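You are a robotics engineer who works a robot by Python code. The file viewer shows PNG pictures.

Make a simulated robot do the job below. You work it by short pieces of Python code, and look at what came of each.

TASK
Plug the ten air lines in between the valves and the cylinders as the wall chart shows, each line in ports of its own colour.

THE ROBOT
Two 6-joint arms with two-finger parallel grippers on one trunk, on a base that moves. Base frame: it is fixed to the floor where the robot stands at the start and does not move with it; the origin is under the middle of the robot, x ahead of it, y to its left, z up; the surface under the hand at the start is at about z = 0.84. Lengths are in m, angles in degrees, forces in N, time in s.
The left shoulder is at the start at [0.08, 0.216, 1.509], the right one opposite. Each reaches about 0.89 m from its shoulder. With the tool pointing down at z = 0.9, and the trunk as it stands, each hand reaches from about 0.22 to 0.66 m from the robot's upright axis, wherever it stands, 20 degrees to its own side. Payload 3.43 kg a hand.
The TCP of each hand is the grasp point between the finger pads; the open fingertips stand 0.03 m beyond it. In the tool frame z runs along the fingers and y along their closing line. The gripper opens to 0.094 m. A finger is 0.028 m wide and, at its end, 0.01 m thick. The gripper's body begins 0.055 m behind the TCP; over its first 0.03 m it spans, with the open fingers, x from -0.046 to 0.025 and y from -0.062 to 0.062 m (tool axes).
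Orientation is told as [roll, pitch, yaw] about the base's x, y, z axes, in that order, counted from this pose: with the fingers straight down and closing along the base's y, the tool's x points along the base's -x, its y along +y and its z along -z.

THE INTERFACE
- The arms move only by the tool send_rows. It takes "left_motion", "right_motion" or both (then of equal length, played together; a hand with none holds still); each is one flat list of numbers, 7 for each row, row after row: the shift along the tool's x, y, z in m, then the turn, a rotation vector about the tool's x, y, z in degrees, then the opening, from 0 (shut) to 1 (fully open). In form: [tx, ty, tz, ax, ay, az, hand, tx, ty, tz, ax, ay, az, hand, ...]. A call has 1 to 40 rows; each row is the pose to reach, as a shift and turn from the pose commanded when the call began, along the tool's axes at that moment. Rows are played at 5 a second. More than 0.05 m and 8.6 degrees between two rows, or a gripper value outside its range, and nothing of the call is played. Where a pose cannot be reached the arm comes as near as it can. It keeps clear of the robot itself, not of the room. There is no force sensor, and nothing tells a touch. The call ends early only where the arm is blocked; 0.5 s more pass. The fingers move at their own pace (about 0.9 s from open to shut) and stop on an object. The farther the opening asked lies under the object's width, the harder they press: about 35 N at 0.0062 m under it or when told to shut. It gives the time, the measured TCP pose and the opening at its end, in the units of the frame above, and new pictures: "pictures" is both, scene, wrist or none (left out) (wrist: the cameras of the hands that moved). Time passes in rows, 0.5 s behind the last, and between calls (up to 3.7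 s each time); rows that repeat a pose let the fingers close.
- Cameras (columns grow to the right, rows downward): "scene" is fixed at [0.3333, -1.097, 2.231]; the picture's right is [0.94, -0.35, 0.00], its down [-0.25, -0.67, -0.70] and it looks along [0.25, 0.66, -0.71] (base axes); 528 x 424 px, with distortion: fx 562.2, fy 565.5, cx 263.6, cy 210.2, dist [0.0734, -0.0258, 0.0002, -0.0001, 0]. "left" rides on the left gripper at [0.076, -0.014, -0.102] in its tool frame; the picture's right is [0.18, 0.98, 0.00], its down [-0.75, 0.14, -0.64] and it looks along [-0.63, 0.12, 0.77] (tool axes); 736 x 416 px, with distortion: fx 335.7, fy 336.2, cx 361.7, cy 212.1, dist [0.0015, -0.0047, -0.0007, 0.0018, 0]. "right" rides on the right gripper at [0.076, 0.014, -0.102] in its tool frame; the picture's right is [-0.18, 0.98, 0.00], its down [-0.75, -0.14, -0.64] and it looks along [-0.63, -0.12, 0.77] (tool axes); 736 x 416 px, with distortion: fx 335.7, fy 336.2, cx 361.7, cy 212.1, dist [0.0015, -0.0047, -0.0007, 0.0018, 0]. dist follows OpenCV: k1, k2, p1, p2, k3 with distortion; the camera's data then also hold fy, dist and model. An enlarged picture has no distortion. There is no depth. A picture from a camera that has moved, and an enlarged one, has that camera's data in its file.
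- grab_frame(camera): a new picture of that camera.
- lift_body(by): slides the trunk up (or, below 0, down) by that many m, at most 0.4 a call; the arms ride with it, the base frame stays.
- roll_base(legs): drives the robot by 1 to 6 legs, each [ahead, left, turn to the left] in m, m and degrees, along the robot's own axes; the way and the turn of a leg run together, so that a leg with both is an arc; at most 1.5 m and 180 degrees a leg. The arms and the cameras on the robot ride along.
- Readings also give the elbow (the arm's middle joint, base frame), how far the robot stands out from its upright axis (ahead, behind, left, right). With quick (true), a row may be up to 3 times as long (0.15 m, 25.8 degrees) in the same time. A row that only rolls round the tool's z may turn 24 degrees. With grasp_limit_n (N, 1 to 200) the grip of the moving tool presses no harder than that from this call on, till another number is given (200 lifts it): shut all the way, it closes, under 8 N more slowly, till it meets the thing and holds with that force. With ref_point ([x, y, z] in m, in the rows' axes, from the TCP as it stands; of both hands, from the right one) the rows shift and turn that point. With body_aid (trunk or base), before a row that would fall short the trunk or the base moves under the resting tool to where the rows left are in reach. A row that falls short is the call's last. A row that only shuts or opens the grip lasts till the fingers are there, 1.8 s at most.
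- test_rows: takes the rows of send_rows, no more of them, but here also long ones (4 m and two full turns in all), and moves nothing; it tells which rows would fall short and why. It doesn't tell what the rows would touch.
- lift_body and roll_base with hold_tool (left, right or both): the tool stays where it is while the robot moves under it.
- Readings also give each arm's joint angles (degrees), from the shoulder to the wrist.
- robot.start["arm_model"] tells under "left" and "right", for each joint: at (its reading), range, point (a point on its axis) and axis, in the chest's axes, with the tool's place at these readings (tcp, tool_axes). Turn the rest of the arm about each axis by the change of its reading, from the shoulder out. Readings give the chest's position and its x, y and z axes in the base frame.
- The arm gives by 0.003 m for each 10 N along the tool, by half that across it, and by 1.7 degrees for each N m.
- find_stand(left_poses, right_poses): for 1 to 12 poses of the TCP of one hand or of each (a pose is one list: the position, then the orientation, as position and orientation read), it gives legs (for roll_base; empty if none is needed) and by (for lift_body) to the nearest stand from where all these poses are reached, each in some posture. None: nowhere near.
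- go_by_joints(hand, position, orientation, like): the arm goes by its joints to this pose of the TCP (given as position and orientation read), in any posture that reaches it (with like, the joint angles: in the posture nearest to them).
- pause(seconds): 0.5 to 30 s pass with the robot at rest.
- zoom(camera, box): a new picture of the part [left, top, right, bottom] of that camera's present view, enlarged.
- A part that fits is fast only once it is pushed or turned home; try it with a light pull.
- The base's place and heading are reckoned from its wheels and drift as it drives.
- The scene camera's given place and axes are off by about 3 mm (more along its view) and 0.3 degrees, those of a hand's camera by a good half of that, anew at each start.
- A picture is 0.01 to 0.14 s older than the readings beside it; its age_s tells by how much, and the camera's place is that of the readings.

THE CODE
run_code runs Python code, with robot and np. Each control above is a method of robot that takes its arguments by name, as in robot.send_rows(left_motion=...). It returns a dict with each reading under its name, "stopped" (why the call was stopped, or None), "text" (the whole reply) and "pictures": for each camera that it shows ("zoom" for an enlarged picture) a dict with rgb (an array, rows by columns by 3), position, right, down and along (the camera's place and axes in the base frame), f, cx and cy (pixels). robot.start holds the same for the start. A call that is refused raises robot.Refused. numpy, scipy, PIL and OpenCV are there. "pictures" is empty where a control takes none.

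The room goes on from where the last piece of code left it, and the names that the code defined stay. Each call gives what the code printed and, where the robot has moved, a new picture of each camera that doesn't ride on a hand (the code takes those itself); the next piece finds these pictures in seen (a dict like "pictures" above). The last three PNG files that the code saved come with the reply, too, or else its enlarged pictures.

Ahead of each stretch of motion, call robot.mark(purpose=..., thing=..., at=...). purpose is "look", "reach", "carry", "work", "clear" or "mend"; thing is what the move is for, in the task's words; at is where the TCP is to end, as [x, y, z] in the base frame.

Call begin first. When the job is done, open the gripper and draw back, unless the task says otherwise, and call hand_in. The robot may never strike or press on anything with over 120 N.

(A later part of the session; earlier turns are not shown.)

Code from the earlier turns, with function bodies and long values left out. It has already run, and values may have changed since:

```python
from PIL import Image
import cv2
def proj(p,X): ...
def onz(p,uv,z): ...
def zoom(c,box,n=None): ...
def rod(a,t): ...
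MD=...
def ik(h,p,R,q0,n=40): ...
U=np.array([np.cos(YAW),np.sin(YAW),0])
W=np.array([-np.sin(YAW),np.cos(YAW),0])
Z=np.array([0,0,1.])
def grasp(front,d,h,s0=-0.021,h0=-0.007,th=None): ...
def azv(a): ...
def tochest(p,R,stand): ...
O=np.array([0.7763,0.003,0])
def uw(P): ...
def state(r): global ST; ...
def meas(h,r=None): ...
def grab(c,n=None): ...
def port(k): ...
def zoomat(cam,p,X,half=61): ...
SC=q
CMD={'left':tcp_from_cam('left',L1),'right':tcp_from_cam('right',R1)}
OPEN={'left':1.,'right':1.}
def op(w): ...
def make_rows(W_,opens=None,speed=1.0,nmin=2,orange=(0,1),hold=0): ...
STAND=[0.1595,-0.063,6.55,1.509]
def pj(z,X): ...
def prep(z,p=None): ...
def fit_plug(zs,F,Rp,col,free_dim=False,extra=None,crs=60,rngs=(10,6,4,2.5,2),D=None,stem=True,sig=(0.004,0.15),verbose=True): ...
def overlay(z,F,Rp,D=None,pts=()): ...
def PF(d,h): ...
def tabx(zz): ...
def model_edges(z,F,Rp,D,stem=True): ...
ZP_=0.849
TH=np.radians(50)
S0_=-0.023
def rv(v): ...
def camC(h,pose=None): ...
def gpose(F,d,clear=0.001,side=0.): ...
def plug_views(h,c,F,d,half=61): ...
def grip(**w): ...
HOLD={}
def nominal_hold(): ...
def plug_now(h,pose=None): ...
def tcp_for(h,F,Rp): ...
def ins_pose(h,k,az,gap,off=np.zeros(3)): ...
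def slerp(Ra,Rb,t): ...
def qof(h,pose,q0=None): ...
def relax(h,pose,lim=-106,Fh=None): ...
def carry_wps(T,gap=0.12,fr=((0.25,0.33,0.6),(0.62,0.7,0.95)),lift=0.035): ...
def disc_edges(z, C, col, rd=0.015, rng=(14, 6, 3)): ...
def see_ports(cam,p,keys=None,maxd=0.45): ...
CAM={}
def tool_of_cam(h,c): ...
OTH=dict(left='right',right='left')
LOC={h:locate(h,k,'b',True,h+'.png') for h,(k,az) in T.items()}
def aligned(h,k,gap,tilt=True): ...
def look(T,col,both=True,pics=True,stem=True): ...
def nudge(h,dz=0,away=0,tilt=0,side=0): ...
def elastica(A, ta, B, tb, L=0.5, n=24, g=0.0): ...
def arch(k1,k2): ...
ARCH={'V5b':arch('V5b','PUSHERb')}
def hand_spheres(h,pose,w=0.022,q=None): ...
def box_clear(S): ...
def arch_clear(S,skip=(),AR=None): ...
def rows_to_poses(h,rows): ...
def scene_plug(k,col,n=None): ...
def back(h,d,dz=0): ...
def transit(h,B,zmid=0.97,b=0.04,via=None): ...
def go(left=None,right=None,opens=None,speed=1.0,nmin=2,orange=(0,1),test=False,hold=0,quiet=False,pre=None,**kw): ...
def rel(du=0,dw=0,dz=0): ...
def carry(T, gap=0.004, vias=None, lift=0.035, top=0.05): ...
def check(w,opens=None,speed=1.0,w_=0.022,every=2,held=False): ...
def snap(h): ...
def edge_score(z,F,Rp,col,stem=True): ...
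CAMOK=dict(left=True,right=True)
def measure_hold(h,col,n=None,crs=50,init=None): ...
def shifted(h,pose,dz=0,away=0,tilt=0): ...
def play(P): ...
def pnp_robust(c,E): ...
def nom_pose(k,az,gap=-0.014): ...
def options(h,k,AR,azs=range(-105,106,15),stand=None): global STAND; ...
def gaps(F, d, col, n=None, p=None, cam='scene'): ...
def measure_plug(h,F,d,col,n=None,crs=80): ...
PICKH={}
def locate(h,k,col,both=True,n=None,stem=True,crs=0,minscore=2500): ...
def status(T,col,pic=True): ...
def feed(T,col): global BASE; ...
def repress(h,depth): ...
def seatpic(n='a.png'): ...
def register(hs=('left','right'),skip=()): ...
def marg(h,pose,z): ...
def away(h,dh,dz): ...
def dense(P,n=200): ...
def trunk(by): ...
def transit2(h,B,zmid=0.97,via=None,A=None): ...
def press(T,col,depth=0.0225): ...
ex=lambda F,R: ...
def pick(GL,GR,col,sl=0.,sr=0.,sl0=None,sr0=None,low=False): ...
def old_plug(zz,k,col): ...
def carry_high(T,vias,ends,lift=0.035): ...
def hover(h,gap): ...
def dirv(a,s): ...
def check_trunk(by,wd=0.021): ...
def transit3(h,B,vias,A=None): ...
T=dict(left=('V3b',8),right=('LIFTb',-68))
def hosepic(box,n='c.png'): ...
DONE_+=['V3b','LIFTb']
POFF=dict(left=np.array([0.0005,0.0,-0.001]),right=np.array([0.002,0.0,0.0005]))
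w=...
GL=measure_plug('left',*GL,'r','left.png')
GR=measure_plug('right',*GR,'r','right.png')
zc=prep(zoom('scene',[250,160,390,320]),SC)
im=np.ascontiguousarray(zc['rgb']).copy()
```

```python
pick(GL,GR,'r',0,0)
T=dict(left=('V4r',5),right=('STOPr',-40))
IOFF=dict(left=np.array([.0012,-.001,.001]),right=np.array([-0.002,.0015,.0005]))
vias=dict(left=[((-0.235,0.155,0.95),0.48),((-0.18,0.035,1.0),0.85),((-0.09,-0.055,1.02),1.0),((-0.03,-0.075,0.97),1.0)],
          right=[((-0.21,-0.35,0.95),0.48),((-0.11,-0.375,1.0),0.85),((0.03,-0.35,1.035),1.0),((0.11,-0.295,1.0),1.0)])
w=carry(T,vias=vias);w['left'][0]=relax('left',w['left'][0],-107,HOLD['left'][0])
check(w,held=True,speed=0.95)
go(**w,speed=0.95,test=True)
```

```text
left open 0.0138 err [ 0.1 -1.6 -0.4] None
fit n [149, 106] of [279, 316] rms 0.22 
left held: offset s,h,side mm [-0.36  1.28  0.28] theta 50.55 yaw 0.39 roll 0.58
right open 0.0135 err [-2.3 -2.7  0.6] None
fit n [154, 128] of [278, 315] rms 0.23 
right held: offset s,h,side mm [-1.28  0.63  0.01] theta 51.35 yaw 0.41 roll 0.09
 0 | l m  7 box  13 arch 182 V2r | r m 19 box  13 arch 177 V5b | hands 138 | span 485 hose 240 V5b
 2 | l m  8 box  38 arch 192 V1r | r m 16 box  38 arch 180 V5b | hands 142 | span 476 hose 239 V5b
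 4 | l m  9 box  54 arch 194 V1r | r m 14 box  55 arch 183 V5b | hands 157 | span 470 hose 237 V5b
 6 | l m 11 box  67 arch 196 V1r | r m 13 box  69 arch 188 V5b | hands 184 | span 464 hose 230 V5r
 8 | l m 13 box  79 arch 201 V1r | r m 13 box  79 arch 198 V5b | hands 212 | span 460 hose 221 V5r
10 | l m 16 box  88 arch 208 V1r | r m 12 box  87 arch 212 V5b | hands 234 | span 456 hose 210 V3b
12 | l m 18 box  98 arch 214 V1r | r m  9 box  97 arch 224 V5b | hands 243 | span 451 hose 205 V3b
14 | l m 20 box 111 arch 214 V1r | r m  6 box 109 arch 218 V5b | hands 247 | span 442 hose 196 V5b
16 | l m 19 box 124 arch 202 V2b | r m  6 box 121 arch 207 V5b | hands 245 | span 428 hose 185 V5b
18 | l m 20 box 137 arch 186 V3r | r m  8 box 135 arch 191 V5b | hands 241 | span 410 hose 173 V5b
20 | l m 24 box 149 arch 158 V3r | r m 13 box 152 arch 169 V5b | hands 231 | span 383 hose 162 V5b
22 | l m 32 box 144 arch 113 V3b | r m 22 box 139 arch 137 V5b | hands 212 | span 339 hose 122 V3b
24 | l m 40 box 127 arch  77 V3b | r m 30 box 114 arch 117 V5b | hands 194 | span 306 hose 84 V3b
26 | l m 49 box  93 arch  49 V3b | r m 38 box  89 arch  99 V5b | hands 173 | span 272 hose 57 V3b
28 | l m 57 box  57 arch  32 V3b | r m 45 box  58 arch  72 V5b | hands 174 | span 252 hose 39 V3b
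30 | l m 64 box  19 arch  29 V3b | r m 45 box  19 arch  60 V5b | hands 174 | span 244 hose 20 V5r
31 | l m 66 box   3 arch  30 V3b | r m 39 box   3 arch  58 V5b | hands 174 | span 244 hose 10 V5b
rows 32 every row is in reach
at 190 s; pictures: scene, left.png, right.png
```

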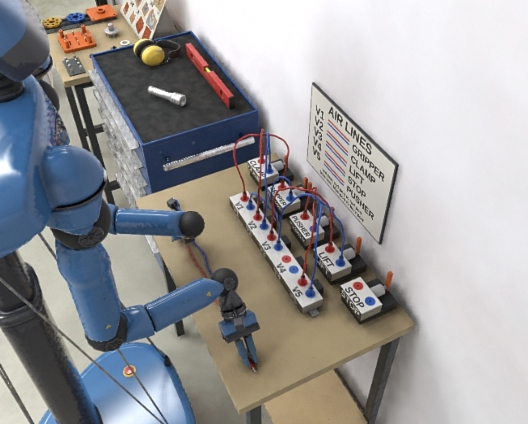

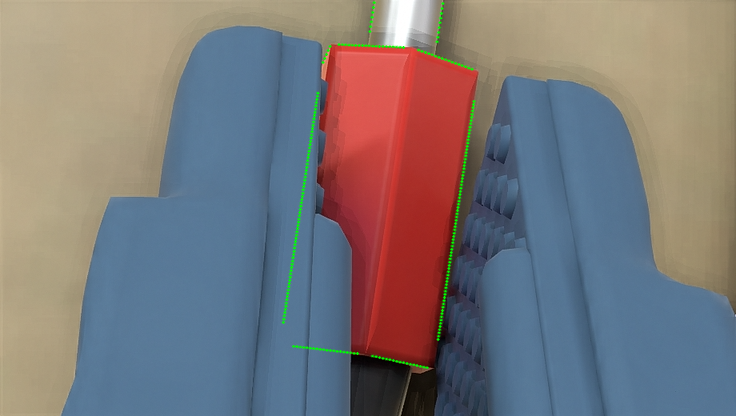

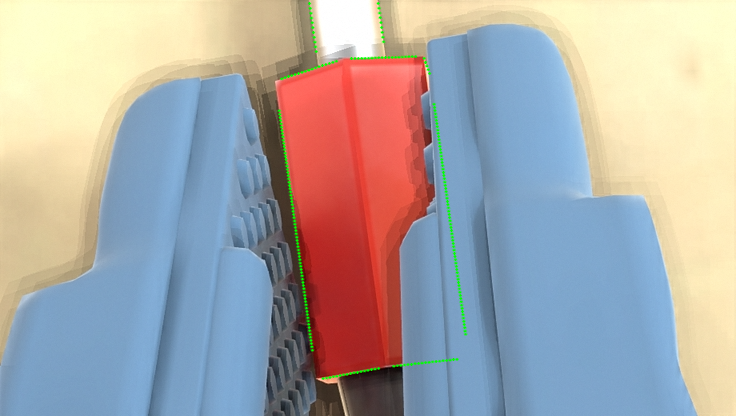

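```python
robot.mark(purpose='carry',thing='red air line from V4 to STOP',at=[float(x) for x in w['left'][-1][0]])
r=go(**w,speed=0.9)
OFF={h:IOFF[h].copy() for h in T}
look(T,'r')
hosepic([220,150,420,350])
```

```text
left n 33 err [ 1.6 -2.  -1.1] [0. 0. 0.] open 0.0138 trunk 0.069
right n 33 err [-2.8 -0.6  0.7] [ 0.1 -0.2  0.1] open 0.0 trunk 0.069
left discs ['V2b', 'V3r', 'V3b', 'V4r', 'V4b', 'V5r', 'V5b'] dropped [] score 684 off mm [ 2.68 -0.61 -0.15]
right discs ['PUSHERb', 'LIFTr', 'LIFTb', 'STOPr', 'STOPb'] dropped [] score 605 off mm [-1.65  1.88  1.92]
left V4r tip-port mm: toward hand -1.02 (own cam -0.72, earlier grip -1.03) side -0.56 up 2.65 tilt toward hand 0.6 side -0.4
   hold s,h,side [-0.42  1.28  0.43] theta 50.5
   side view: depth shift 3.0 mm, tilt 4, score 70
right STOPr tip-port mm: toward hand -0.66 (own cam -0.34, earlier grip -0.69) side -0.67 up 5.10 tilt toward hand -0.2 side 0.3
   hold s,h,side [-0.87  0.68  0.71] theta 51.4
at 197 s; pictures: scene, left.png, right.png, c.png
```

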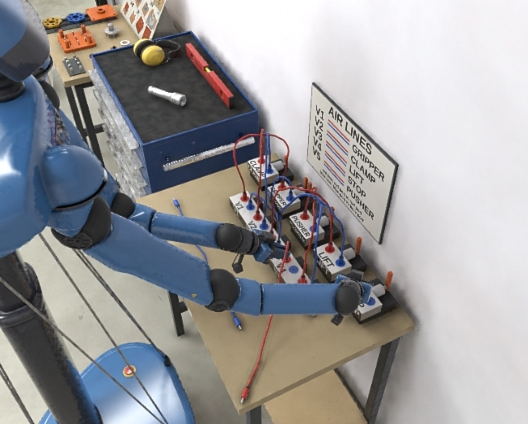

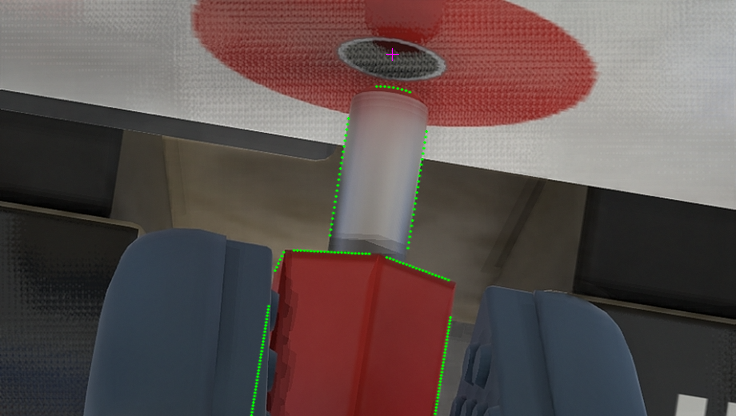

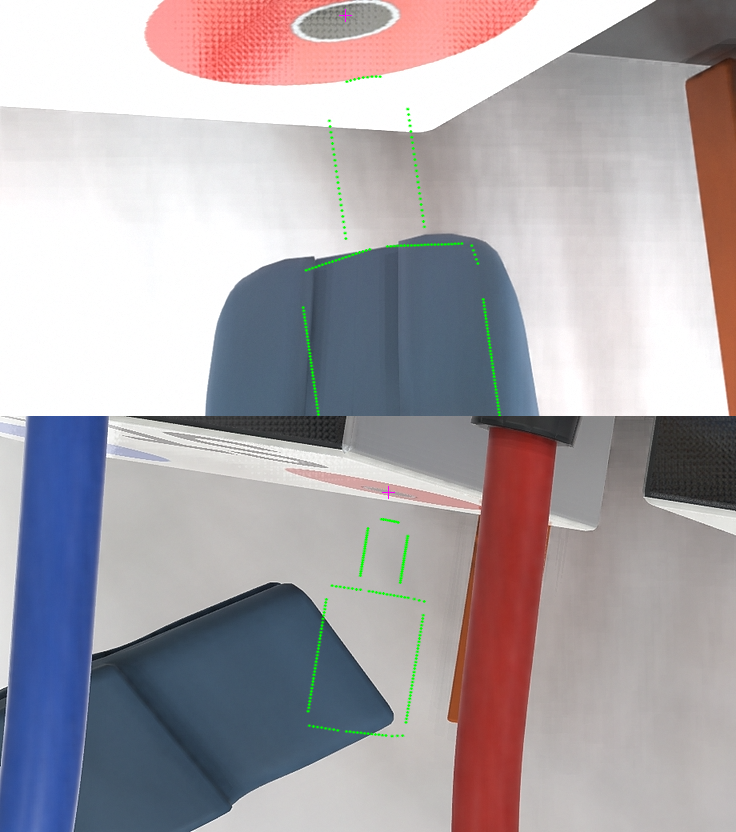

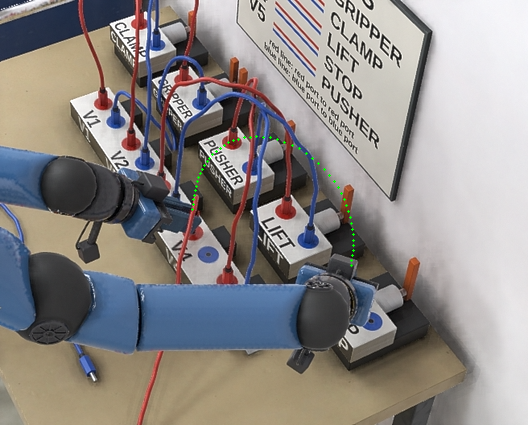

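```python
ZD=prep(zoom('scene',[205,345,293,416],'a.png'),SC);ZD2=prep(zoom('scene',[200,225,330,420],'b.png'),SC);grab('left','c.png')
print(uw(onz(SC,(241,403),ZP_)),uw(onz(SC,(248,388),ZP_)))
```

```text
[-0.3188 -0.4187  0.849 ] [-0.2852 -0.3905  0.849 ]
at 197 s; pictures: a.png, b.png, c.png
```

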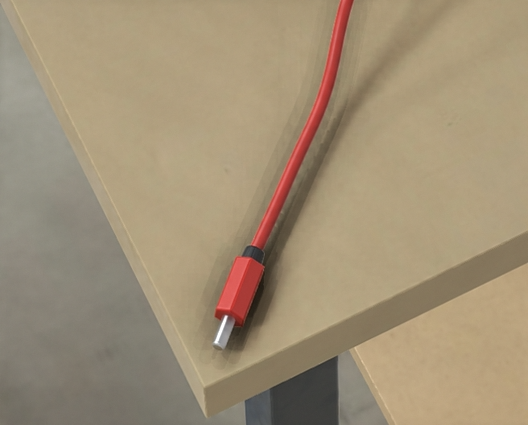

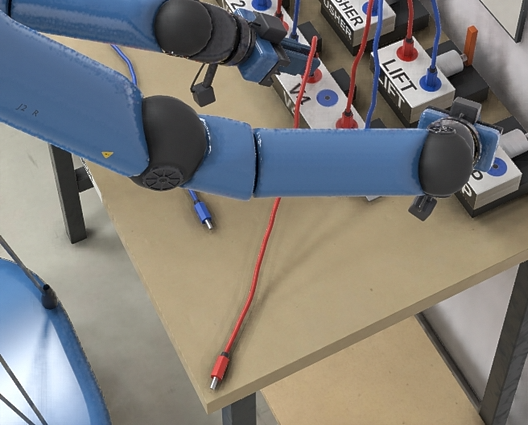

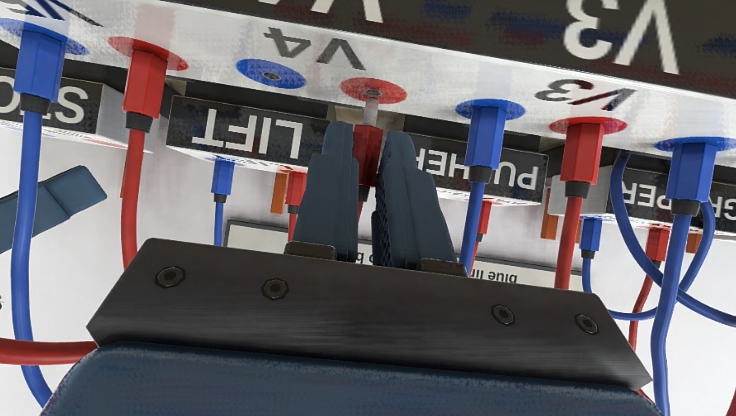

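```python
Ft=onz(ZD,(226,316),ZP_);Fr_=onz(ZD,(251,259),ZP_);d=(Ft-Fr_)/np.linalg.norm(Ft-Fr_)
best=[]
for roll in (0,30):
    ex=lambda F,R:np.r_[(F[2]-ZP_)/3e-4,R[2,0]/0.05]
    F,Rp,_=fit_plug([ZD],Ft,rod(d,np.radians(roll))@PF(d,Z),'r',None,ex,crs=10,rngs=(5,4,3,2));print(roll,uw(F),Rp[:,0]@np.c_[U,W,Z],Rp[:,1]@np.c_[U,W,Z]);best.append((F,Rp))
Image.fromarray(np.hstack([overlay(ZD,*b)[220:380,170:310] for b in best]+[np.asarray(ZD['rgb'])[220:380,170:310]])).resize((1260,480),Image.LANCZOS).save('a.png')
F,Rp=best[0];d=Rp[:,0]*[1,1,0];d/=np.linalg.norm(d);GD=(F,d)
for zt in (1.44,1.47,1.509):
    st=list(STAND);st[3]=zt
    for th in (50,55,60,70):
        q,e,m,P=ik('right',*tochest(*grasp(F,d,Z,S0_,-0.006,np.radians(th)),st),MD['right']['at']);print(zt,th,q.round(),round(e,4),round(m))
```

```text
fit n [72] of [92] rms 0.45 
0 [-0.3081 -0.409   0.849 ] [-0.6942 -0.7137  0.0935] [ 0.1617 -0.0281  0.9864]
fit n [72] of [92] rms 0.49 
30 [-0.308  -0.4089  0.849 ] [-0.6958 -0.7136  0.0811] [-0.4673  0.5356  0.7034]
1.44 50 [  13.    0.    0.   88.  -35. -108.  -64.] 0.0 7
1.44 55 [  16.   -1.    0.   92.  -32. -107.  -66.] 0.0 8
1.44 60 [  18.   -3.    0.   95.  -28. -105.  -68.] 0.0 10
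1.44 70 [  24.   -5.    0.  101.  -19. -102.  -73.] 0.0 13
1.47 50 [  13.    1.    0.   82.  -34. -104.  -61.] 0.0 11
1.47 55 [  16.   -1.    0.   86.  -31. -102.  -63.] 0.0 13
1.47 60 [  18.   -2.    0.   89.  -27. -100.  -66.] 0.0 15
1.47 70 [ 24.  -5.   0.  95. -19. -97. -71.] 0.0 18
1.509 50 [ 13.   3.   0.  72. -34. -97. -56.] 0.0 18
1.509 55 [ 16.   1.   0.  76. -30. -95. -59.] 0.0 20
1.509 60 [ 18.  -1.   0.  80. -27. -94. -62.] 0.0 21
1.509 70 [ 24.  -4.   0.  87. -19. -90. -69.] 0.0 25
at 197 s; pictures: a.png
```

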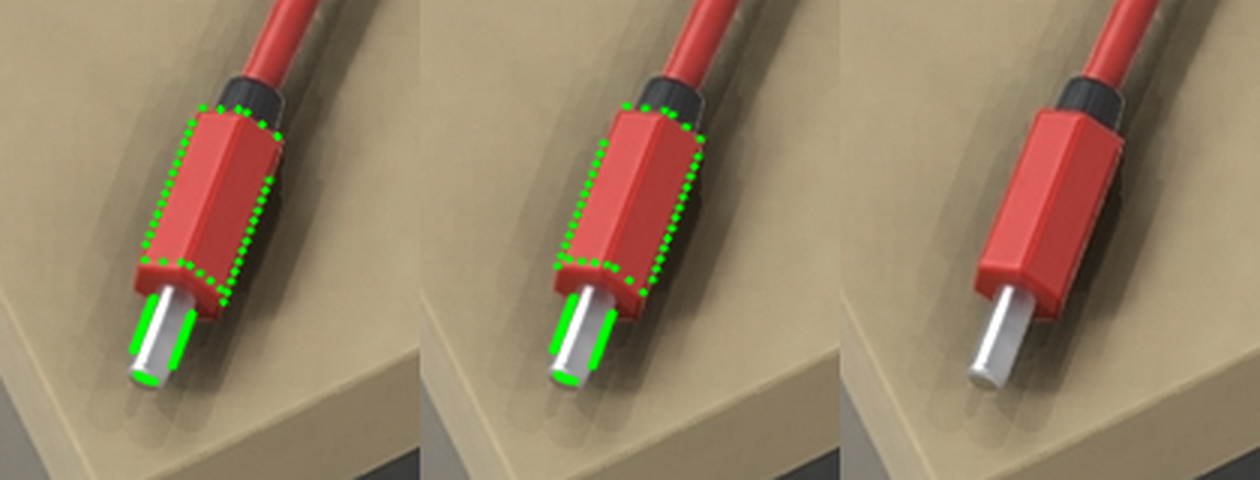

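```python
Fa,Ra=plug_now('left');ARCH['loose']=elastica(Fa-0.034*Ra[:,0],-Ra[:,0],GD[0]-0.034*GD[1],-GD[1])
im=np.ascontiguousarray(ZD2['rgb']).copy()
for p in pj(ZD2,ARCH['loose']): cv2.circle(im,(int(p[0]),int(p[1])),1,(0,255,0),-1)
Image.fromarray(im).save('a.png');print(np.array([uw(p) for p in ARCH['loose'][::6]]).round(3))
GR=(GD[0]+POFF['right'],GD[1])
wr=transit3('right',gpose(*GR,0.022),[((-0.02,-0.40,1.01),0.25),((-0.2,-0.42,0.985),0.68)],A=away('right',0.04,0.03))
check(dict(left=[CMD['left']]*len(wr),right=wr))
go(right=wr,opens=dict(right=op(0.026)),speed=0.9,test=True)
```

```text
[[-0.001 -0.076  0.929]
 [-0.011 -0.088  0.986]
 [-0.049 -0.131  0.991]
 [-0.086 -0.172  0.966]
 [-0.122 -0.212  0.936]
 [-0.159 -0.251  0.907]
 [-0.196 -0.292  0.88 ]
 [-0.236 -0.334  0.86 ]
 [-0.277 -0.377  0.85 ]]
 0 | l m 66 box  21 arch  10 loose | r m 47 box  33 arch  67 V5b | hands 178
 2 | l m 66 box  21 arch  10 loose | r m 42 box  55 arch  95 V5b | hands 194
 4 | l m 66 box  21 arch  10 loose | r m 29 box  81 arch 121 V5b | hands 223
 6 | l m 66 box  21 arch  10 loose | r m 17 box 122 arch 155 V5b | hands 227
 8 | l m 66 box  21 arch  10 loose | r m 10 box 130 arch 163 loose | hands 225
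10 | l m 66 box  21 arch  10 loose | r m  8 box 119 arch 136 loose | hands 220
12 | l m 66 box  21 arch  10 loose | r m  8 box 105 arch 109 loose | hands 205
14 | l m 66 box  21 arch  10 loose | r m  7 box  84 arch  76 loose | hands 169
16 | l m 66 box  21 arch  10 loose | r m  5 box  60 arch  52 loose | hands 134
18 | l m 66 box  21 arch  10 loose | r m  4 box  36 arch  30 loose | hands 131
19 | l m 66 box  21 arch  10 loose | r m  3 box  26 arch  21 loose | hands 135
rows 22 every row is in reach
at 197 s; pictures: scene, a.png
```

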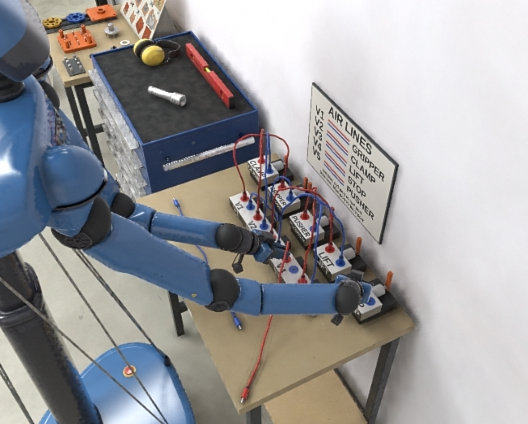

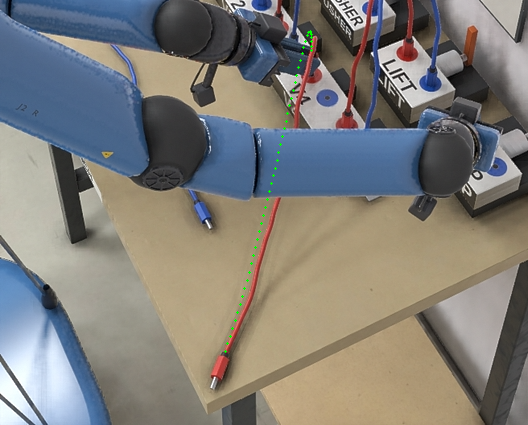

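```python
robot.mark(purpose='mend',thing='dropped plug of the red air line for V4 to STOP',at=[float(x) for x in gpose(*GR)[0]])
r=go(right=wr,opens=dict(right=op(0.026)),orange=(0,0.5),speed=0.9)
c=camC('right');zs=plug_views('right',c,*GR);res_=[]
for roll in (0,30):
    ex=lambda F,R:np.r_[(F[2]-ZP_)/2e-3,R[2,0]/0.05]
    F,Rp,_=fit_plug(zs,GR[0],rod(GR[1],np.radians(roll))@PF(GR[1],Z),'r',None,ex,crs=80,rngs=(14,10,6,4,2.5,2));print(roll,F,Rp[:,0],Rp[:,1]);res_.append((F,Rp))
print(GR)
Image.fromarray(np.vstack([overlay(zs[0],*b) for b in res_])).save('a.png');grab('right','b.png');
```

```text
right n 22 err [-1.1 -0.2 -0.1] [ 0.  -0.1 -0.3] open 0.0259 trunk 0.069
fit n [217, 169] of [251, 285] rms 0.36 
0 [ 0.5179 -0.4388  0.8495] [-0.6367 -0.7709  0.0193] [ 0.0867 -0.0468  0.9951]
fit n [198, 152] of [250, 285] rms 0.48 
30 [ 0.5179 -0.439   0.8493] [-0.6431 -0.7654  0.0245] [-0.2058  0.2035  0.9572]
(array([ 0.518 , -0.4379,  0.8495]), array([-0.6125, -0.7905,  0.    ]))
at 202 s; pictures: scene, a.png, b.png
```

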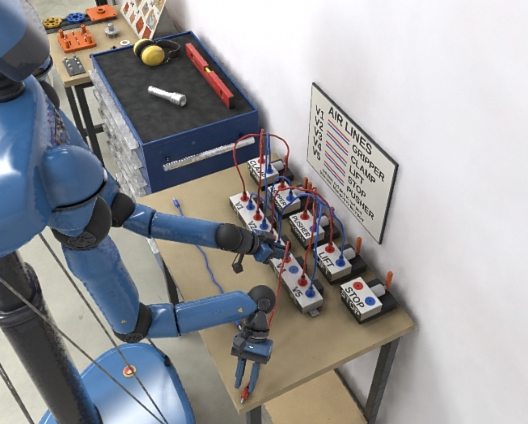

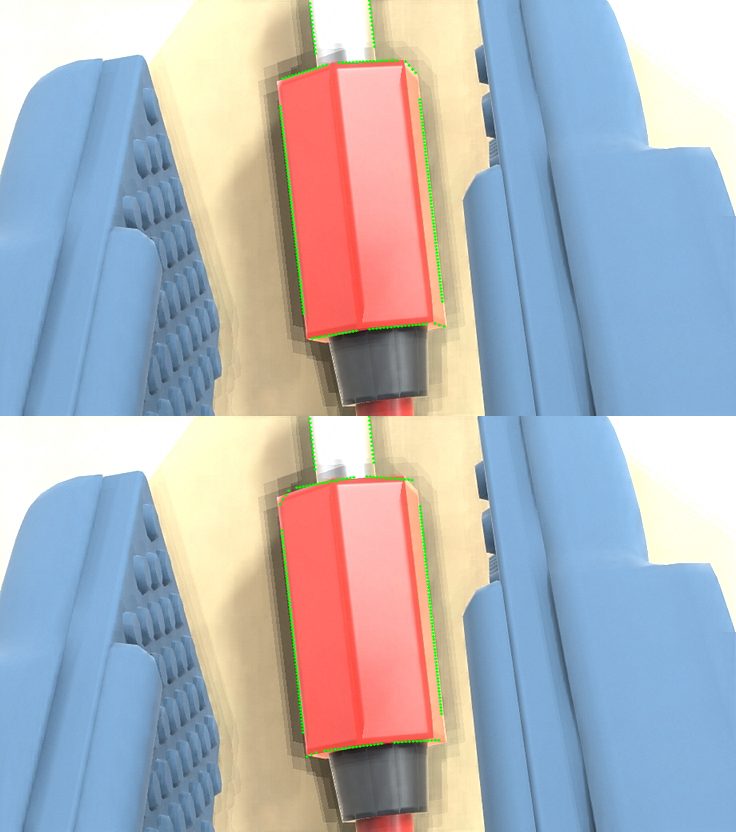

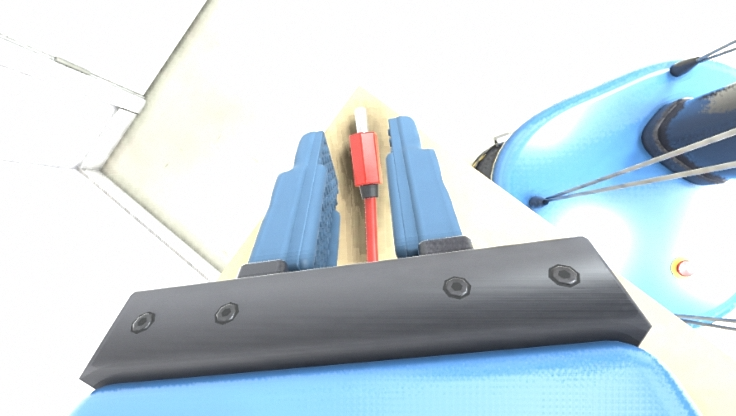

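```python
F,Rp=res_[0];d=Rp[:,0]*[1,1,0];GR=(F,d/np.linalg.norm(d))
h='right';w={h:[gpose(*GR,0.007),gpose(*GR,0.0)]}
rows=make_rows(w,None,1.0,4)[h];rows=np.vstack([rows,rows[-1],np.r_[rows[-1,:6],0]])
args=dict(right_motion=[float(x) for x in rows.ravel()]);assert 'short' not in robot.test_rows(**args)['text']
r=state(robot.send_rows(**args));CMD[h]=w[h][-1];OPEN[h]=0.;print(r['right_opening'],(meas(h)[0]-CMD[h][0])*1e3)
PICKH[h]=measure_hold(h,'r','right.png',init=nominal_hold())
```

```text
0.0139 [-2.3247 -1.0098 -0.3937]
fit n [151, 132] of [282, 322] rms 0.4 
right held: offset s,h,side mm [-0.79  1.3  -0.16] theta 50.56 yaw 0.04 roll -5.14
at 204 s; pictures: scene, right.png
```

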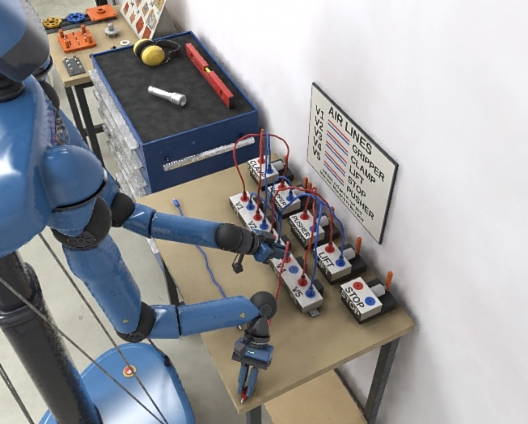

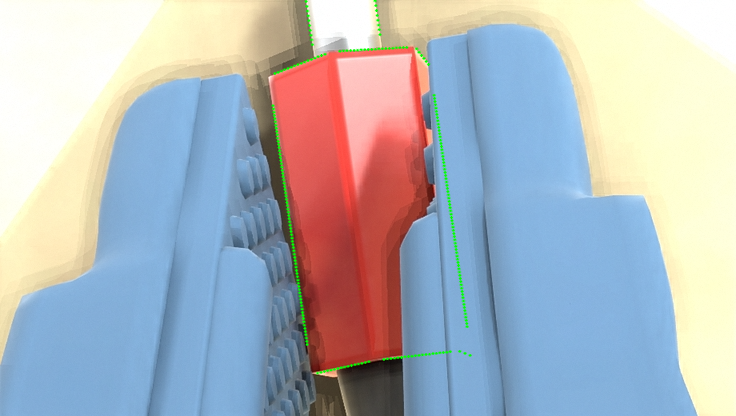

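```python
def measure_hold(h,col,n=None,crs=50,init=None):
    c=camC(h,(np.zeros(3),np.eye(3)));F,Rp=init or HOLD.get(h) or nominal_hold()
    zs=plug_views(h,c,F,Rp[:,0])
    ex=lambda F,R:np.r_[F[1]/1e-3,R[1,0]/0.03,R[1,1]/0.1,(np.arctan2(R[0,0],R[2,0])-TH)/0.015]
    F,Rp,_=fit_plug(zs,F,Rp,col,None,ex,crs=crs,rngs=(14,10,6,4,2.5,2))
    if n: Image.fromarray(np.vstack([overlay(z,F,Rp) for z in zs[::-1]])).save(n)
    HOLD[h]=(F,Rp);F0,R0_=nominal_hold()
    print(h,'held: offset s,h,side mm',((F-F0)@R0_*1000).round(2),'theta',np.degrees(np.arctan2(Rp[0,0],Rp[2,0])).round(2),'yaw',np.degrees(Rp[1,0]).round(2),'roll',np.degrees(Rp[1,1]).round(2))
    return F,Rp
F,Rp=HOLD['right'];PICKH['right']=measure_hold('right','r','right.png',crs=0,init=(F,rod(Rp[:,0],np.radians(3)*np.sign(Rp[1,1]*Rp[1,2]))@Rp))
del ARCH['loose']
def hand_az(R): a=-R[:,2];return np.degrees(np.arctan2(a@W,-a@U))
az0=hand_az(tcp_for('right',np.zeros(3),PF(-Z,azv(-40)))[1]);print(az0)
T=dict(left=('V4r',5),right=('STOPr',-40-(az0+40)))
IOFF=dict(left=np.array([.0022,-.0008,.0002]),right=np.array([-0.0018,.0018,.0012]))
vias=dict(left=[((-0.06,-0.01,0.97),1.0),((-0.09,0.0,1.01),1.0),((-0.09,-0.055,1.02),1.0),((-0.03,-0.075,0.97),1.0)],
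          right=[((-0.245,-0.41,0.955),0.48),((-0.11,-0.405,1.0),0.85),((0.03,-0.35,1.035),1.0),((0.11,-0.295,1.0),1.0)])
w=carry(T,vias=vias);w['right'][0]=relax('right',w['right'][0],-107,HOLD['right'][0]);w['left'][0]=(CMD['left'][0]+rel(-0.015,-0.005,0.022),CMD['left'][1])
check(w,held=True,speed=0.9)
go(**w,speed=0.9,test=True)
```

```text
fit n [150, 132] of [283, 321] rms 0.27 
right held: offset s,h,side mm [-0.73  1.11 -0.16] theta 50.71 yaw -0.08 roll -6.79
-33.25653813369526
 0 | l m 65 box   9 arch  34 V3b | r m  6 box  10 arch 175 V5b | hands 128 | span 417 hose 48 V3b
 2 | l m 61 box  24 arch  39 V3b | r m  7 box  34 arch 200 V5b | hands 116 | span 403 hose 52 V3b
 4 | l m 59 box  38 arch  38 V3b | r m  8 box  54 arch 226 V5b | hands 134 | span 398 hose 49 V3b
 6 | l m 56 box  50 arch  35 V3b | r m  9 box  71 arch 261 V5b | hands 177 | span 403 hose 42 V3b
 8 | l m 49 box  63 arch  38 V3b | r m 10 box  85 arch 279 V5b | hands 226 | span 413 hose 45 V3b
10 | l m 43 box  77 arch  51 V3b | r m  9 box  99 arch 289 V5b | hands 256 | span 417 hose 59 V3b
12 | l m 39 box  95 arch  67 V3b | r m  6 box 114 arch 265 V5b | hands 263 | span 407 hose 75 V3r
14 | l m 34 box 115 arch  81 V3r | r m  6 box 129 arch 231 V5b | hands 267 | span 398 hose 89 V3r
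16 | l m 32 box 126 arch  86 V3r | r m  9 box 145 arch 204 V5b | hands 272 | span 399 hose 95 V3r
18 | l m 33 box 133 arch  88 V3b | r m 17 box 156 arch 165 V5b | hands 244 | span 361 hose 97 V3b
20 | l m 37 box 135 arch  89 V3b | r m 26 box 125 arch 128 V5b | hands 204 | span 320 hose 98 V3b
22 | l m 44 box 111 arch  68 V3b | r m 34 box 101 arch 105 V5b | hands 179 | span 290 hose 74 V3b
24 | l m 53 box  76 arch  39 V3b | r m 41 box  76 arch  84 V5b | hands 171 | span 261 hose 48 V3b
26 | l m 61 box  37 arch  30 V3b | r m 49 box  36 arch  64 V5b | hands 176 | span 245 hose 31 V5r
28 | l m 66 box   3 arch  31 V3b | r m 39 box   2 arch  58 V5b | hands 175 | span 244 hose 11 V5b
rows 29 every row is in reach
at 204 s; pictures: scene, right.png
```

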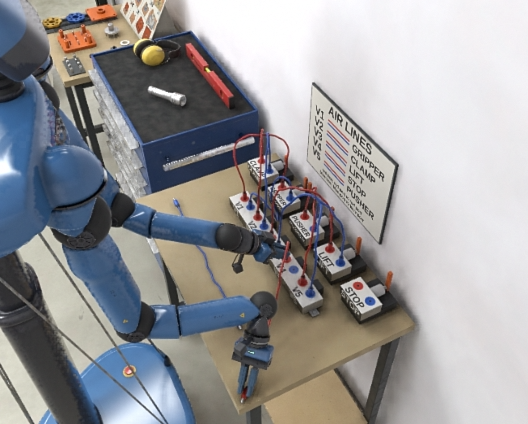

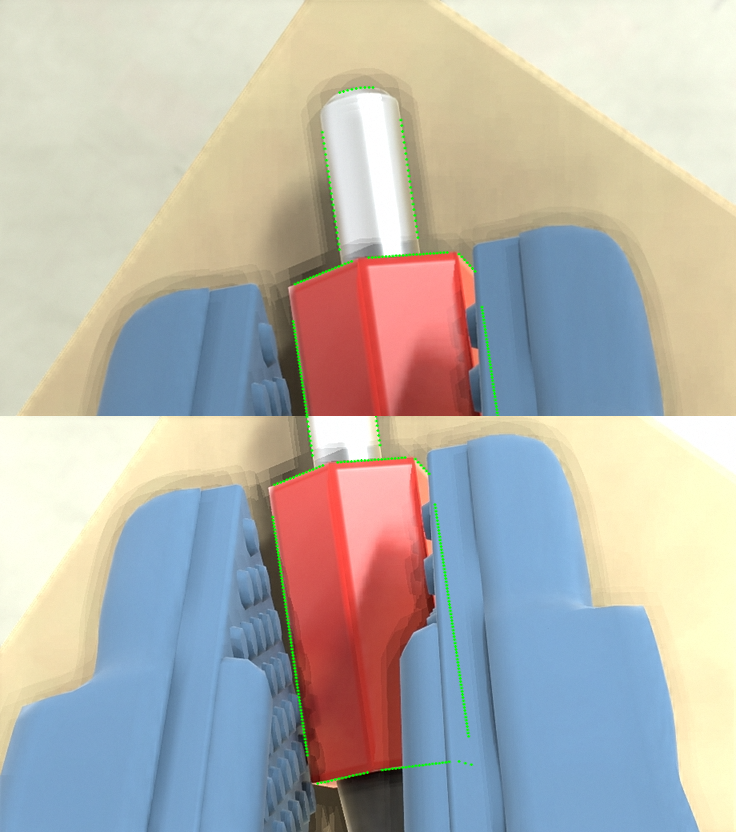

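```python
vias['left'][0]=((-0.07,-0.02,0.97),1.0)
w=carry(T,vias=vias);w['right'][0]=relax('right',w['right'][0],-107,HOLD['right'][0]);w['left'][0]=(CMD['left'][0]+rel(-0.018,-0.005,0.022),CMD['left'][1])
robot.mark(purpose='carry',thing='red air line from V4 to STOP',at=[float(x) for x in w['right'][-1][0]])
r=go(**{h:v[:3] for h,v in w.items()},speed=0.8)
hosepic([180,150,400,390]);grab('right','b.png')
measure_hold('right','r',crs=0);measure_hold('left','r',crs=0);
```

```text
left n 20 err [ 0.4 -1.6  0.4] [-0.2  0.   0.1] open 0.0138 trunk 0.069
right n 20 err [-2.6 -1.2  1.2] [-0.1  0.3  0.1] open 0.0139 trunk 0.069
fit n [143, 126] of [284, 321] rms 0.32 
right held: offset s,h,side mm [-0.74  1.3  -0.11] theta 51.1 yaw -0.13 roll -6.77
fit n [91, 116] of [279, 316] rms 0.27 
left held: offset s,h,side mm [-0.61  1.76  0.31] theta 50.01 yaw 0.75 roll 0.55
at 208 s; pictures: scene, c.png, b.png
```

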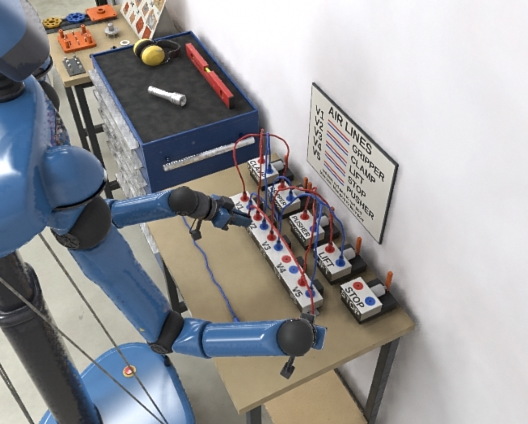

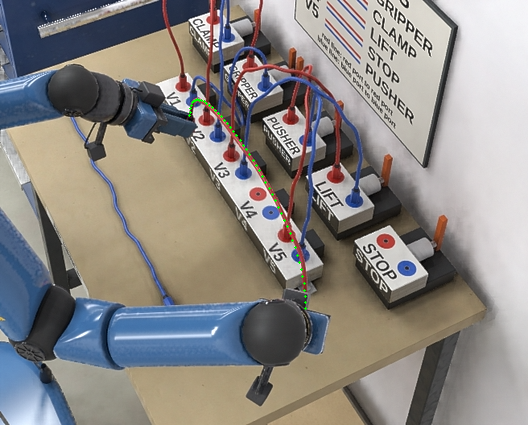

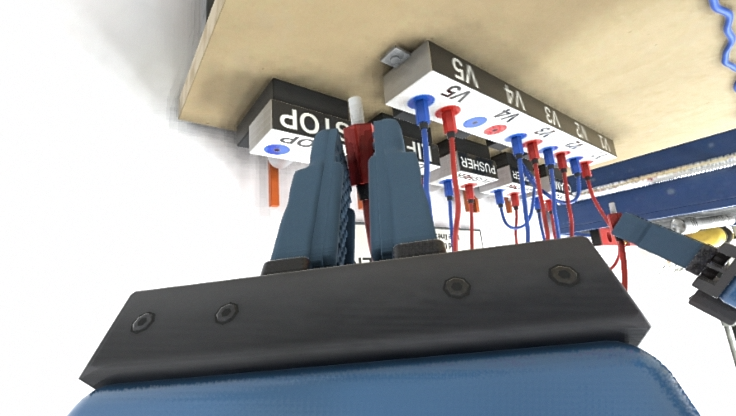

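```python
HOLD['left']=PICKH['left'];HOLD['right']=PICKH['right']
r=go(**{h:v[3:] for h,v in w.items()},speed=0.75)
OFF={h:IOFF[h].copy() for h in T}
def locate(h,k,col,both=True,n=None,stem=True,crs=0,minscore=4500):
    pose=tool_of_cam(h,CAM[h]);F,Rp=plug_now(h,pose);zs=plug_views(h,CAM[h],F,Rp[:,0]);R=pose[1];Q0=Rp.copy();Fp=F.copy()
    if both:
        o=OTH[h];uv=proj(CAM[o],F)[0]
        if CAMOK[o] and 0<uv[0]<736 and 0<uv[1]<416 and (F-CAM[o]['position'])@CAM[o]['along']>0.05: zs.append(prep(zoomat(o,CAM[o],F-0.006*Rp[:,0],61 if 130<uv[0]<600 else 85),CAM[o]))
    ex=lambda F,Q:np.r_[Q0[:,2]@Q[:,0]/0.02,Q0[:,2]@Q[:,1]/0.02,Q[:,0]@Q0[:,1]/0.03]
    F1,R1_,_=fit_plug(zs[:2],F,Rp,col,None,ex,crs=crs,rngs=(12,8,5,3,2),stem=stem,verbose=False)
    v=F1-CAM[h]['position'];v/=np.linalg.norm(v);side=False
    if len(zs)>2:
        ts=np.arange(-0.003,0.00301,0.0003);ths=np.arange(-4,4.1,1)
        sc=np.array([[max(edge_score(zs[2],F1+t*v+dz*Z,rod(R1_[:,2],np.radians(a))@R1_,col,stem) for dz in (-3e-4,3e-4)) for t in ts] for a in ths])
        i,j=np.unravel_index(sc.argmax(),sc.shape);Fs=F1+ts[j]*v;Rs=rod(R1_[:,2],np.radians(ths[i]))@R1_
        print('   side view: depth shift %.1f mm, tilt %d, score %d'%(ts[j]*1e3,ths[i],sc.max()))
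        if sc.max()>minscore:
            ex2=lambda F,Q:np.r_[ex(F,Q),(F-Fs)@v/1e-4,Q[:,0]@Rs[:,1]/0.004];side=True
            F,Rp,_=fit_plug(zs+[zs[2]],Fs,Rs,col,None,ex2,crs=0,rngs=(4,3,2),stem=stem,verbose=False)
    if not side:
        ex2=lambda F,Q:np.r_[ex(F,Q),(F-Fp)@v/2e-5,Q[:,0]@Q0[:,1]/0.001]
        F,Rp,_=fit_plug(zs[:2],F1,R1_,col,None,ex2,crs=0,rngs=(6,4,3),stem=stem,verbose=False)
    tip=F+0.014*Rp[:,0];e=tip-port(k);a=Rp[:,1]*[1,1,0];a/=np.linalg.norm(a);s=np.cross(Z,a);e1=F1+0.014*R1_[:,0]-port(k);e2=Fp+0.014*Q0[:,0]-port(k)
    print(h,k,'tip-port mm: toward hand %.2f (own cam %.2f, earlier grip %.2f) side %.2f up %.2f'%(e@a*1e3,e1@a*1e3,e2@a*1e3,e@s*1e3,e[2]*1e3),'tilt toward hand %.1f side %.1f'%(np.degrees(Rp[:,0]@a),np.degrees(Rp[:,0]@s)))
    if n:
        ims=[overlay(z,F,Rp,pts=[port(k)]) for z in zs[1:]];Image.fromarray(np.vstack(ims)).save(n)
    return F,Rp,pose
look(T,'r')
hosepic([220,150,420,350])
```

```text
left n 14 err [-0.3 -1.8  1.2] [-0.2  0.  -0.3] open 0.0138 trunk 0.069
right n 14 err [-1.9  0.9  1.5] [ 0.   0.  -0.2] open 0.0139 trunk 0.069
left discs ['V2b', 'V3r', 'V3b', 'V4r', 'V4b', 'V5r', 'V5b'] dropped [] score 727 off mm [ 1.05 -0.73  0.81]
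right discs ['PUSHERb', 'LIFTr', 'LIFTb', 'STOPr', 'STOPb'] dropped [] score 593 off mm [-1.31  2.77  1.78]
left V4r tip-port mm: toward hand 1.44 (own cam 1.58, earlier grip 1.45) side 0.26 up 4.45 tilt toward hand 0.4 side 0.4
   hold s,h,side [-0.43  1.27  0.37] theta 50.6
   side view: depth shift 0.9 mm, tilt -1, score 3986
right STOPr tip-port mm: toward hand -1.10 (own cam -0.80, earlier grip -1.09) side -0.25 up 4.62 tilt toward hand -0.0 side 0.0
   hold s,h,side [-0.77  1.1  -0.13] theta 50.7
at 212 s; pictures: scene, left.png, right.png, c.png
```

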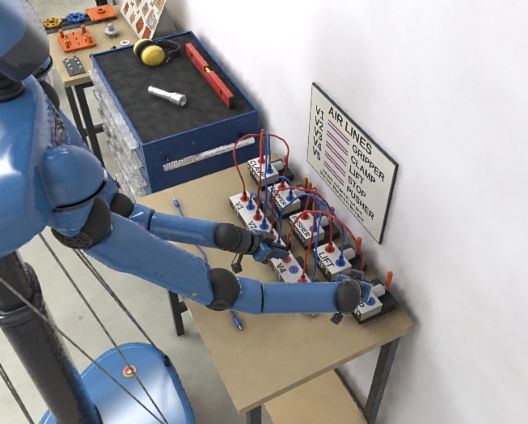

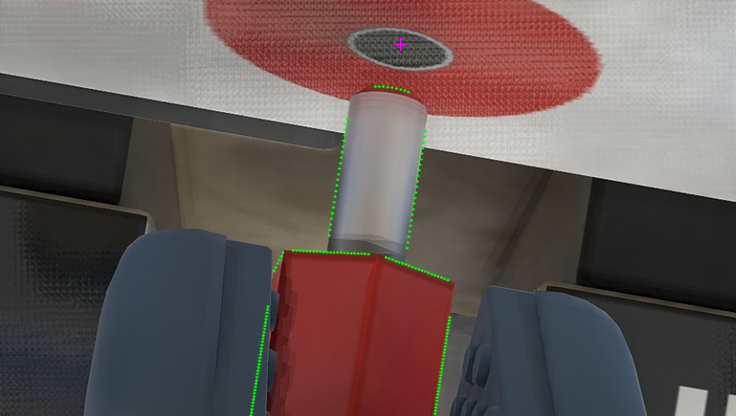

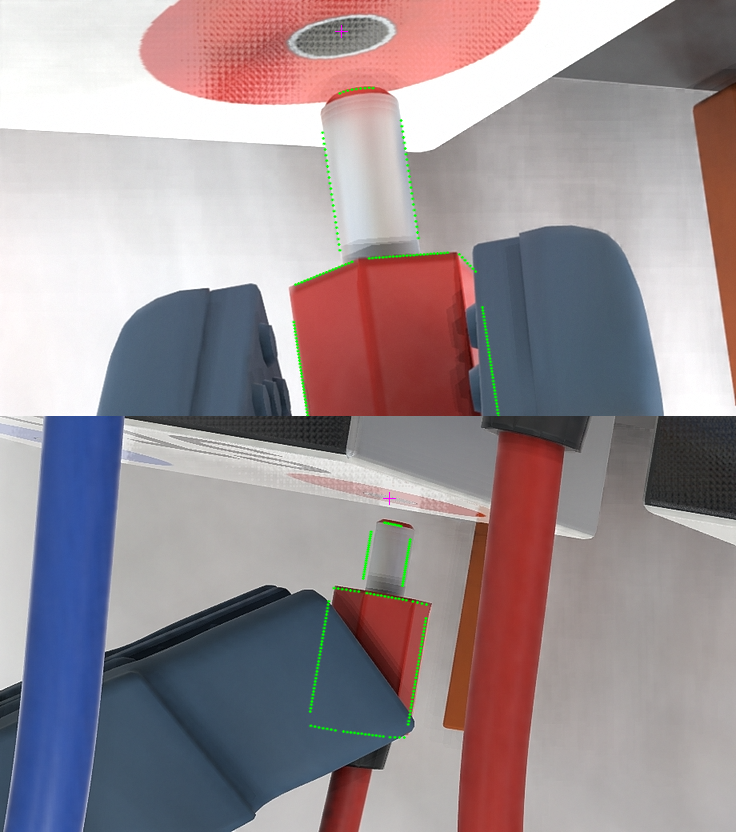

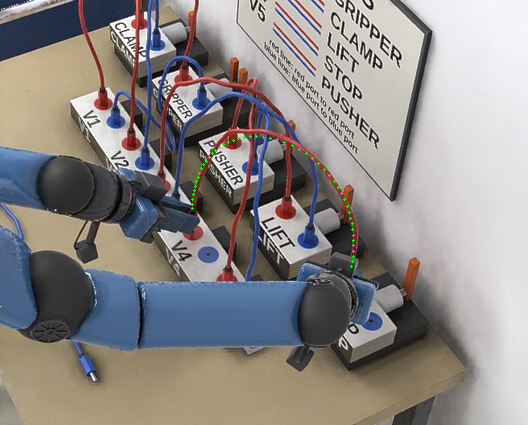

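```python
F,Rp,pose=LOC['right'];LOC['right']=(F-0.00035*Rp[:,1],Rp,pose);HOLD['right']=(pose[1].T@(LOC['right'][0]-pose[0]),HOLD['right'][1])
feed(T,'r')
```

```text
left n 5 err [ 0.8 -0.4  1.9] [-0.3 -0.1 -0.4] open 0.0138 trunk 0.069
right n 5 err [-1.6  0.3  1.1] [ 0.1  0.  -0.1] open 0.0139 trunk 0.069
left discs ['V2b', 'V3r', 'V3b', 'V4r', 'V4b', 'V5r', 'V5b'] dropped [] score 730 off mm [ 1.55 -0.39  2.44]
right discs ['LIFTr', 'LIFTb', 'STOPr', 'STOPb'] dropped [] score 549 off mm [-1.42  2.27  2.91]
left V4r tip (if no slip) toward -0.57 side -0.24 up -3.83 tilt -0.1 0.1
right STOPr tip (if no slip) toward 0.23 side 0.12 up -4.24 tilt -0.3 -0.1
at 213 s; pictures: scene, st.png
```

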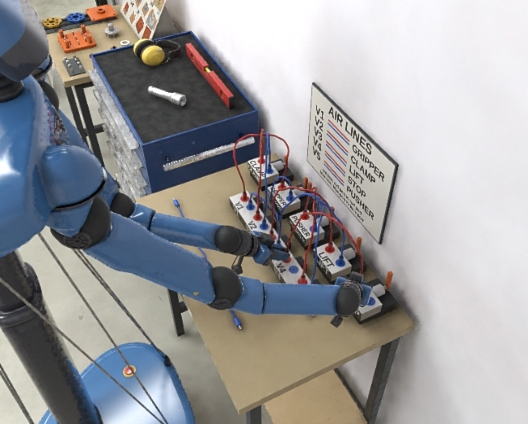

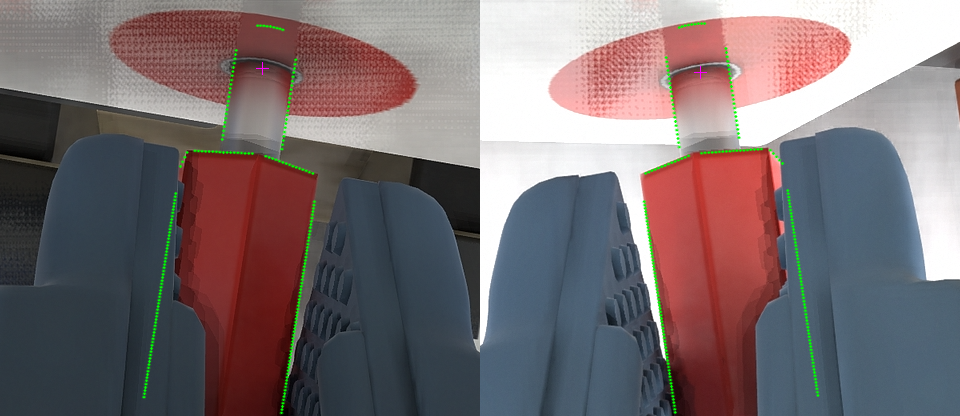

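```python
BASE['left']=shifted('left',BASE['left'],0,-0.0003,0)
press(T,'r')
GL=scene_plug('L6','b');GR=scene_plug('R6','b')
Image.fromarray(np.hstack([gaps(GL[0],W,'b'),gaps(GR[0],-W,'b')])).save('a.png')
```

```text
left err [-0.  -1.6 -3.6] open 0.0138 None
right err [-0.8  0.6 -2.9] open 0.0139 None
left discs ['V2b', 'V3r', 'V3b', 'V4b', 'V5r', 'V5b'] dropped [] score 643 off mm [ 2.13 -0.59 -1.52]
right discs ['LIFTr', 'LIFTb', 'STOPr', 'STOPb'] dropped [] score 422 off mm [-0.92  2.68 -0.73]
left V4r tip (if no slip) toward -0.45 side -0.19 up -13.76 tilt -0.0 -0.0
right STOPr tip (if no slip) toward 0.06 side 0.27 up -13.88 tilt -0.1 0.2
fit n [23] of [75] rms 0.45 
L6 [0.5278 0.3304 0.849 ] [-0.2103  0.3532  0.849 ] -0.08125576142310943
fit n [57] of [87] rms 0.21 
R6 [ 0.5754 -0.2303  0.849 ] [-0.2258 -0.2093  0.849 ] -0.02901851468924492
  s -0.016 hose centres (mm along u): []
  s -0.023 hose centres (mm along u): []
  s -0.03 hose centres (mm along u): []
  s -0.016 hose centres (mm along u): []
  s -0.023 hose centres (mm along u): []
  s -0.03 hose centres (mm along u): []
at 215 s; pictures: scene, st.png, a.png
```

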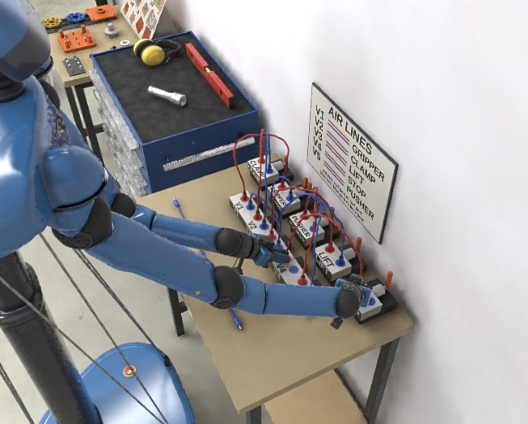

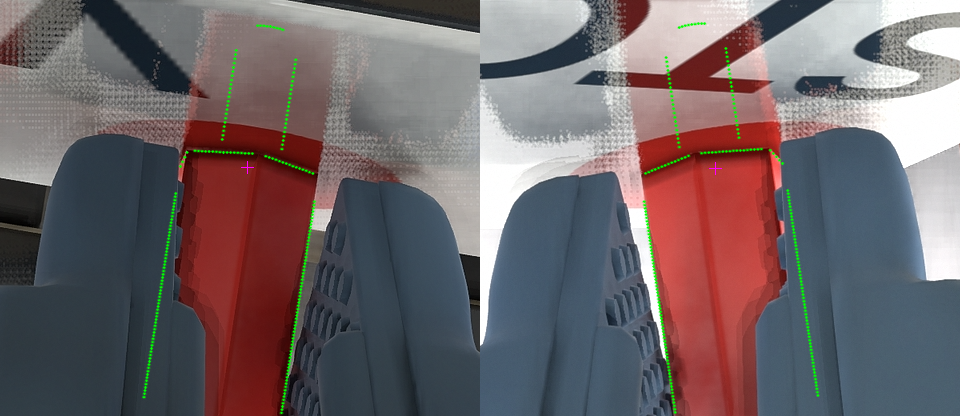

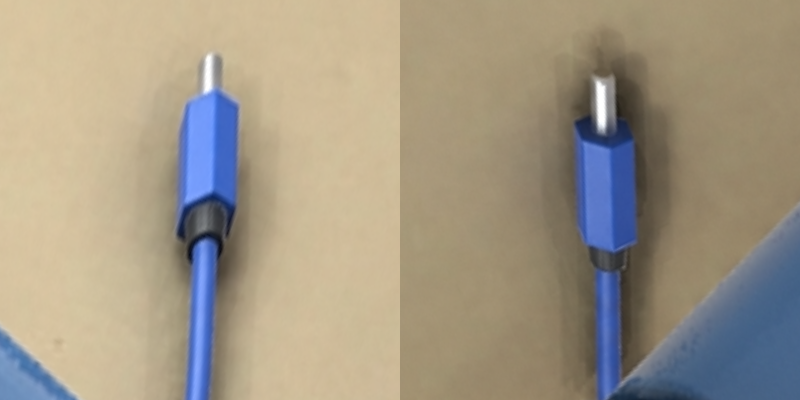

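```python
DONE_+=['V4r','STOPr'];ARCH['V4r']=arch('V4r','STOPr')
POFF=dict(left=np.array([0.0005,0.0,-0.0005]),right=np.array([0.002,0.0,0.0003]))
GL=(O+rel(-0.2085,0.351,ZP_)+POFF['left'],dirv(0.03,1));GR=(GR[0]+POFF['right'],dirv(-0.025,-1))
w=dict(left=transit3('left',gpose(*GL,0.018),[((-0.14,0.03,0.975),0.3),((-0.195,0.22,0.96),0.7)],A=back('left',0.04,0.005)),
       right=transit3('right',gpose(*GR,0.018),[((-0.02,-0.345,0.985),0.25),((-0.16,-0.28,0.965),0.65)],A=back('right',0.04,0.005)))
check(w)
go(**w,pre=dict(left=0.021,right=0.021),speed=0.95,test=True)
```

```text
0 | l m 65 box  20 arch  15 V4r | r m 42 box  20 arch  13 V4r | hands 186
 2 | l m 59 box  42 arch  39 V4r | r m 46 box  38 arch  39 V4r | hands 185
 4 | l m 51 box  63 arch  63 V3b | r m 38 box  45 arch  64 V4r | hands 181
 6 | l m 41 box  84 arch  87 V3b | r m 28 box  62 arch  87 V5b | hands 183
 8 | l m 33 box  98 arch 105 V3r | r m 19 box  87 arch  93 V5b | hands 192
10 | l m 29 box  96 arch 123 V2b | r m 14 box 100 arch 104 V5b | hands 212
12 | l m 25 box  93 arch 139 V2r | r m 10 box  99 arch 110 V5b | hands 237
14 | l m 21 box  88 arch 141 V1r | r m  9 box  98 arch 122 V5b | hands 254
16 | l m 20 box  82 arch 130 V1r | r m  8 box  90 arch 123 V5b | hands 254
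18 | l m 18 box  77 arch 121 V1r | r m  9 box  82 arch 136 V5b | hands 229
20 | l m 16 box  70 arch 116 V1r | r m  8 box  72 arch 156 V5r | hands 185
22 | l m 16 box  59 arch 116 V1r | r m  6 box  58 arch 167 V5r | hands 156
24 | l m 18 box  38 arch 121 V1r | r m  5 box  38 arch 160 V4r | hands 142
25 | l m 21 box  21 arch 124 V1r | r m  5 box  21 arch 153 V4r | hands 140
rows 29 every row is in reach
at 215 s; pictures: scene
```

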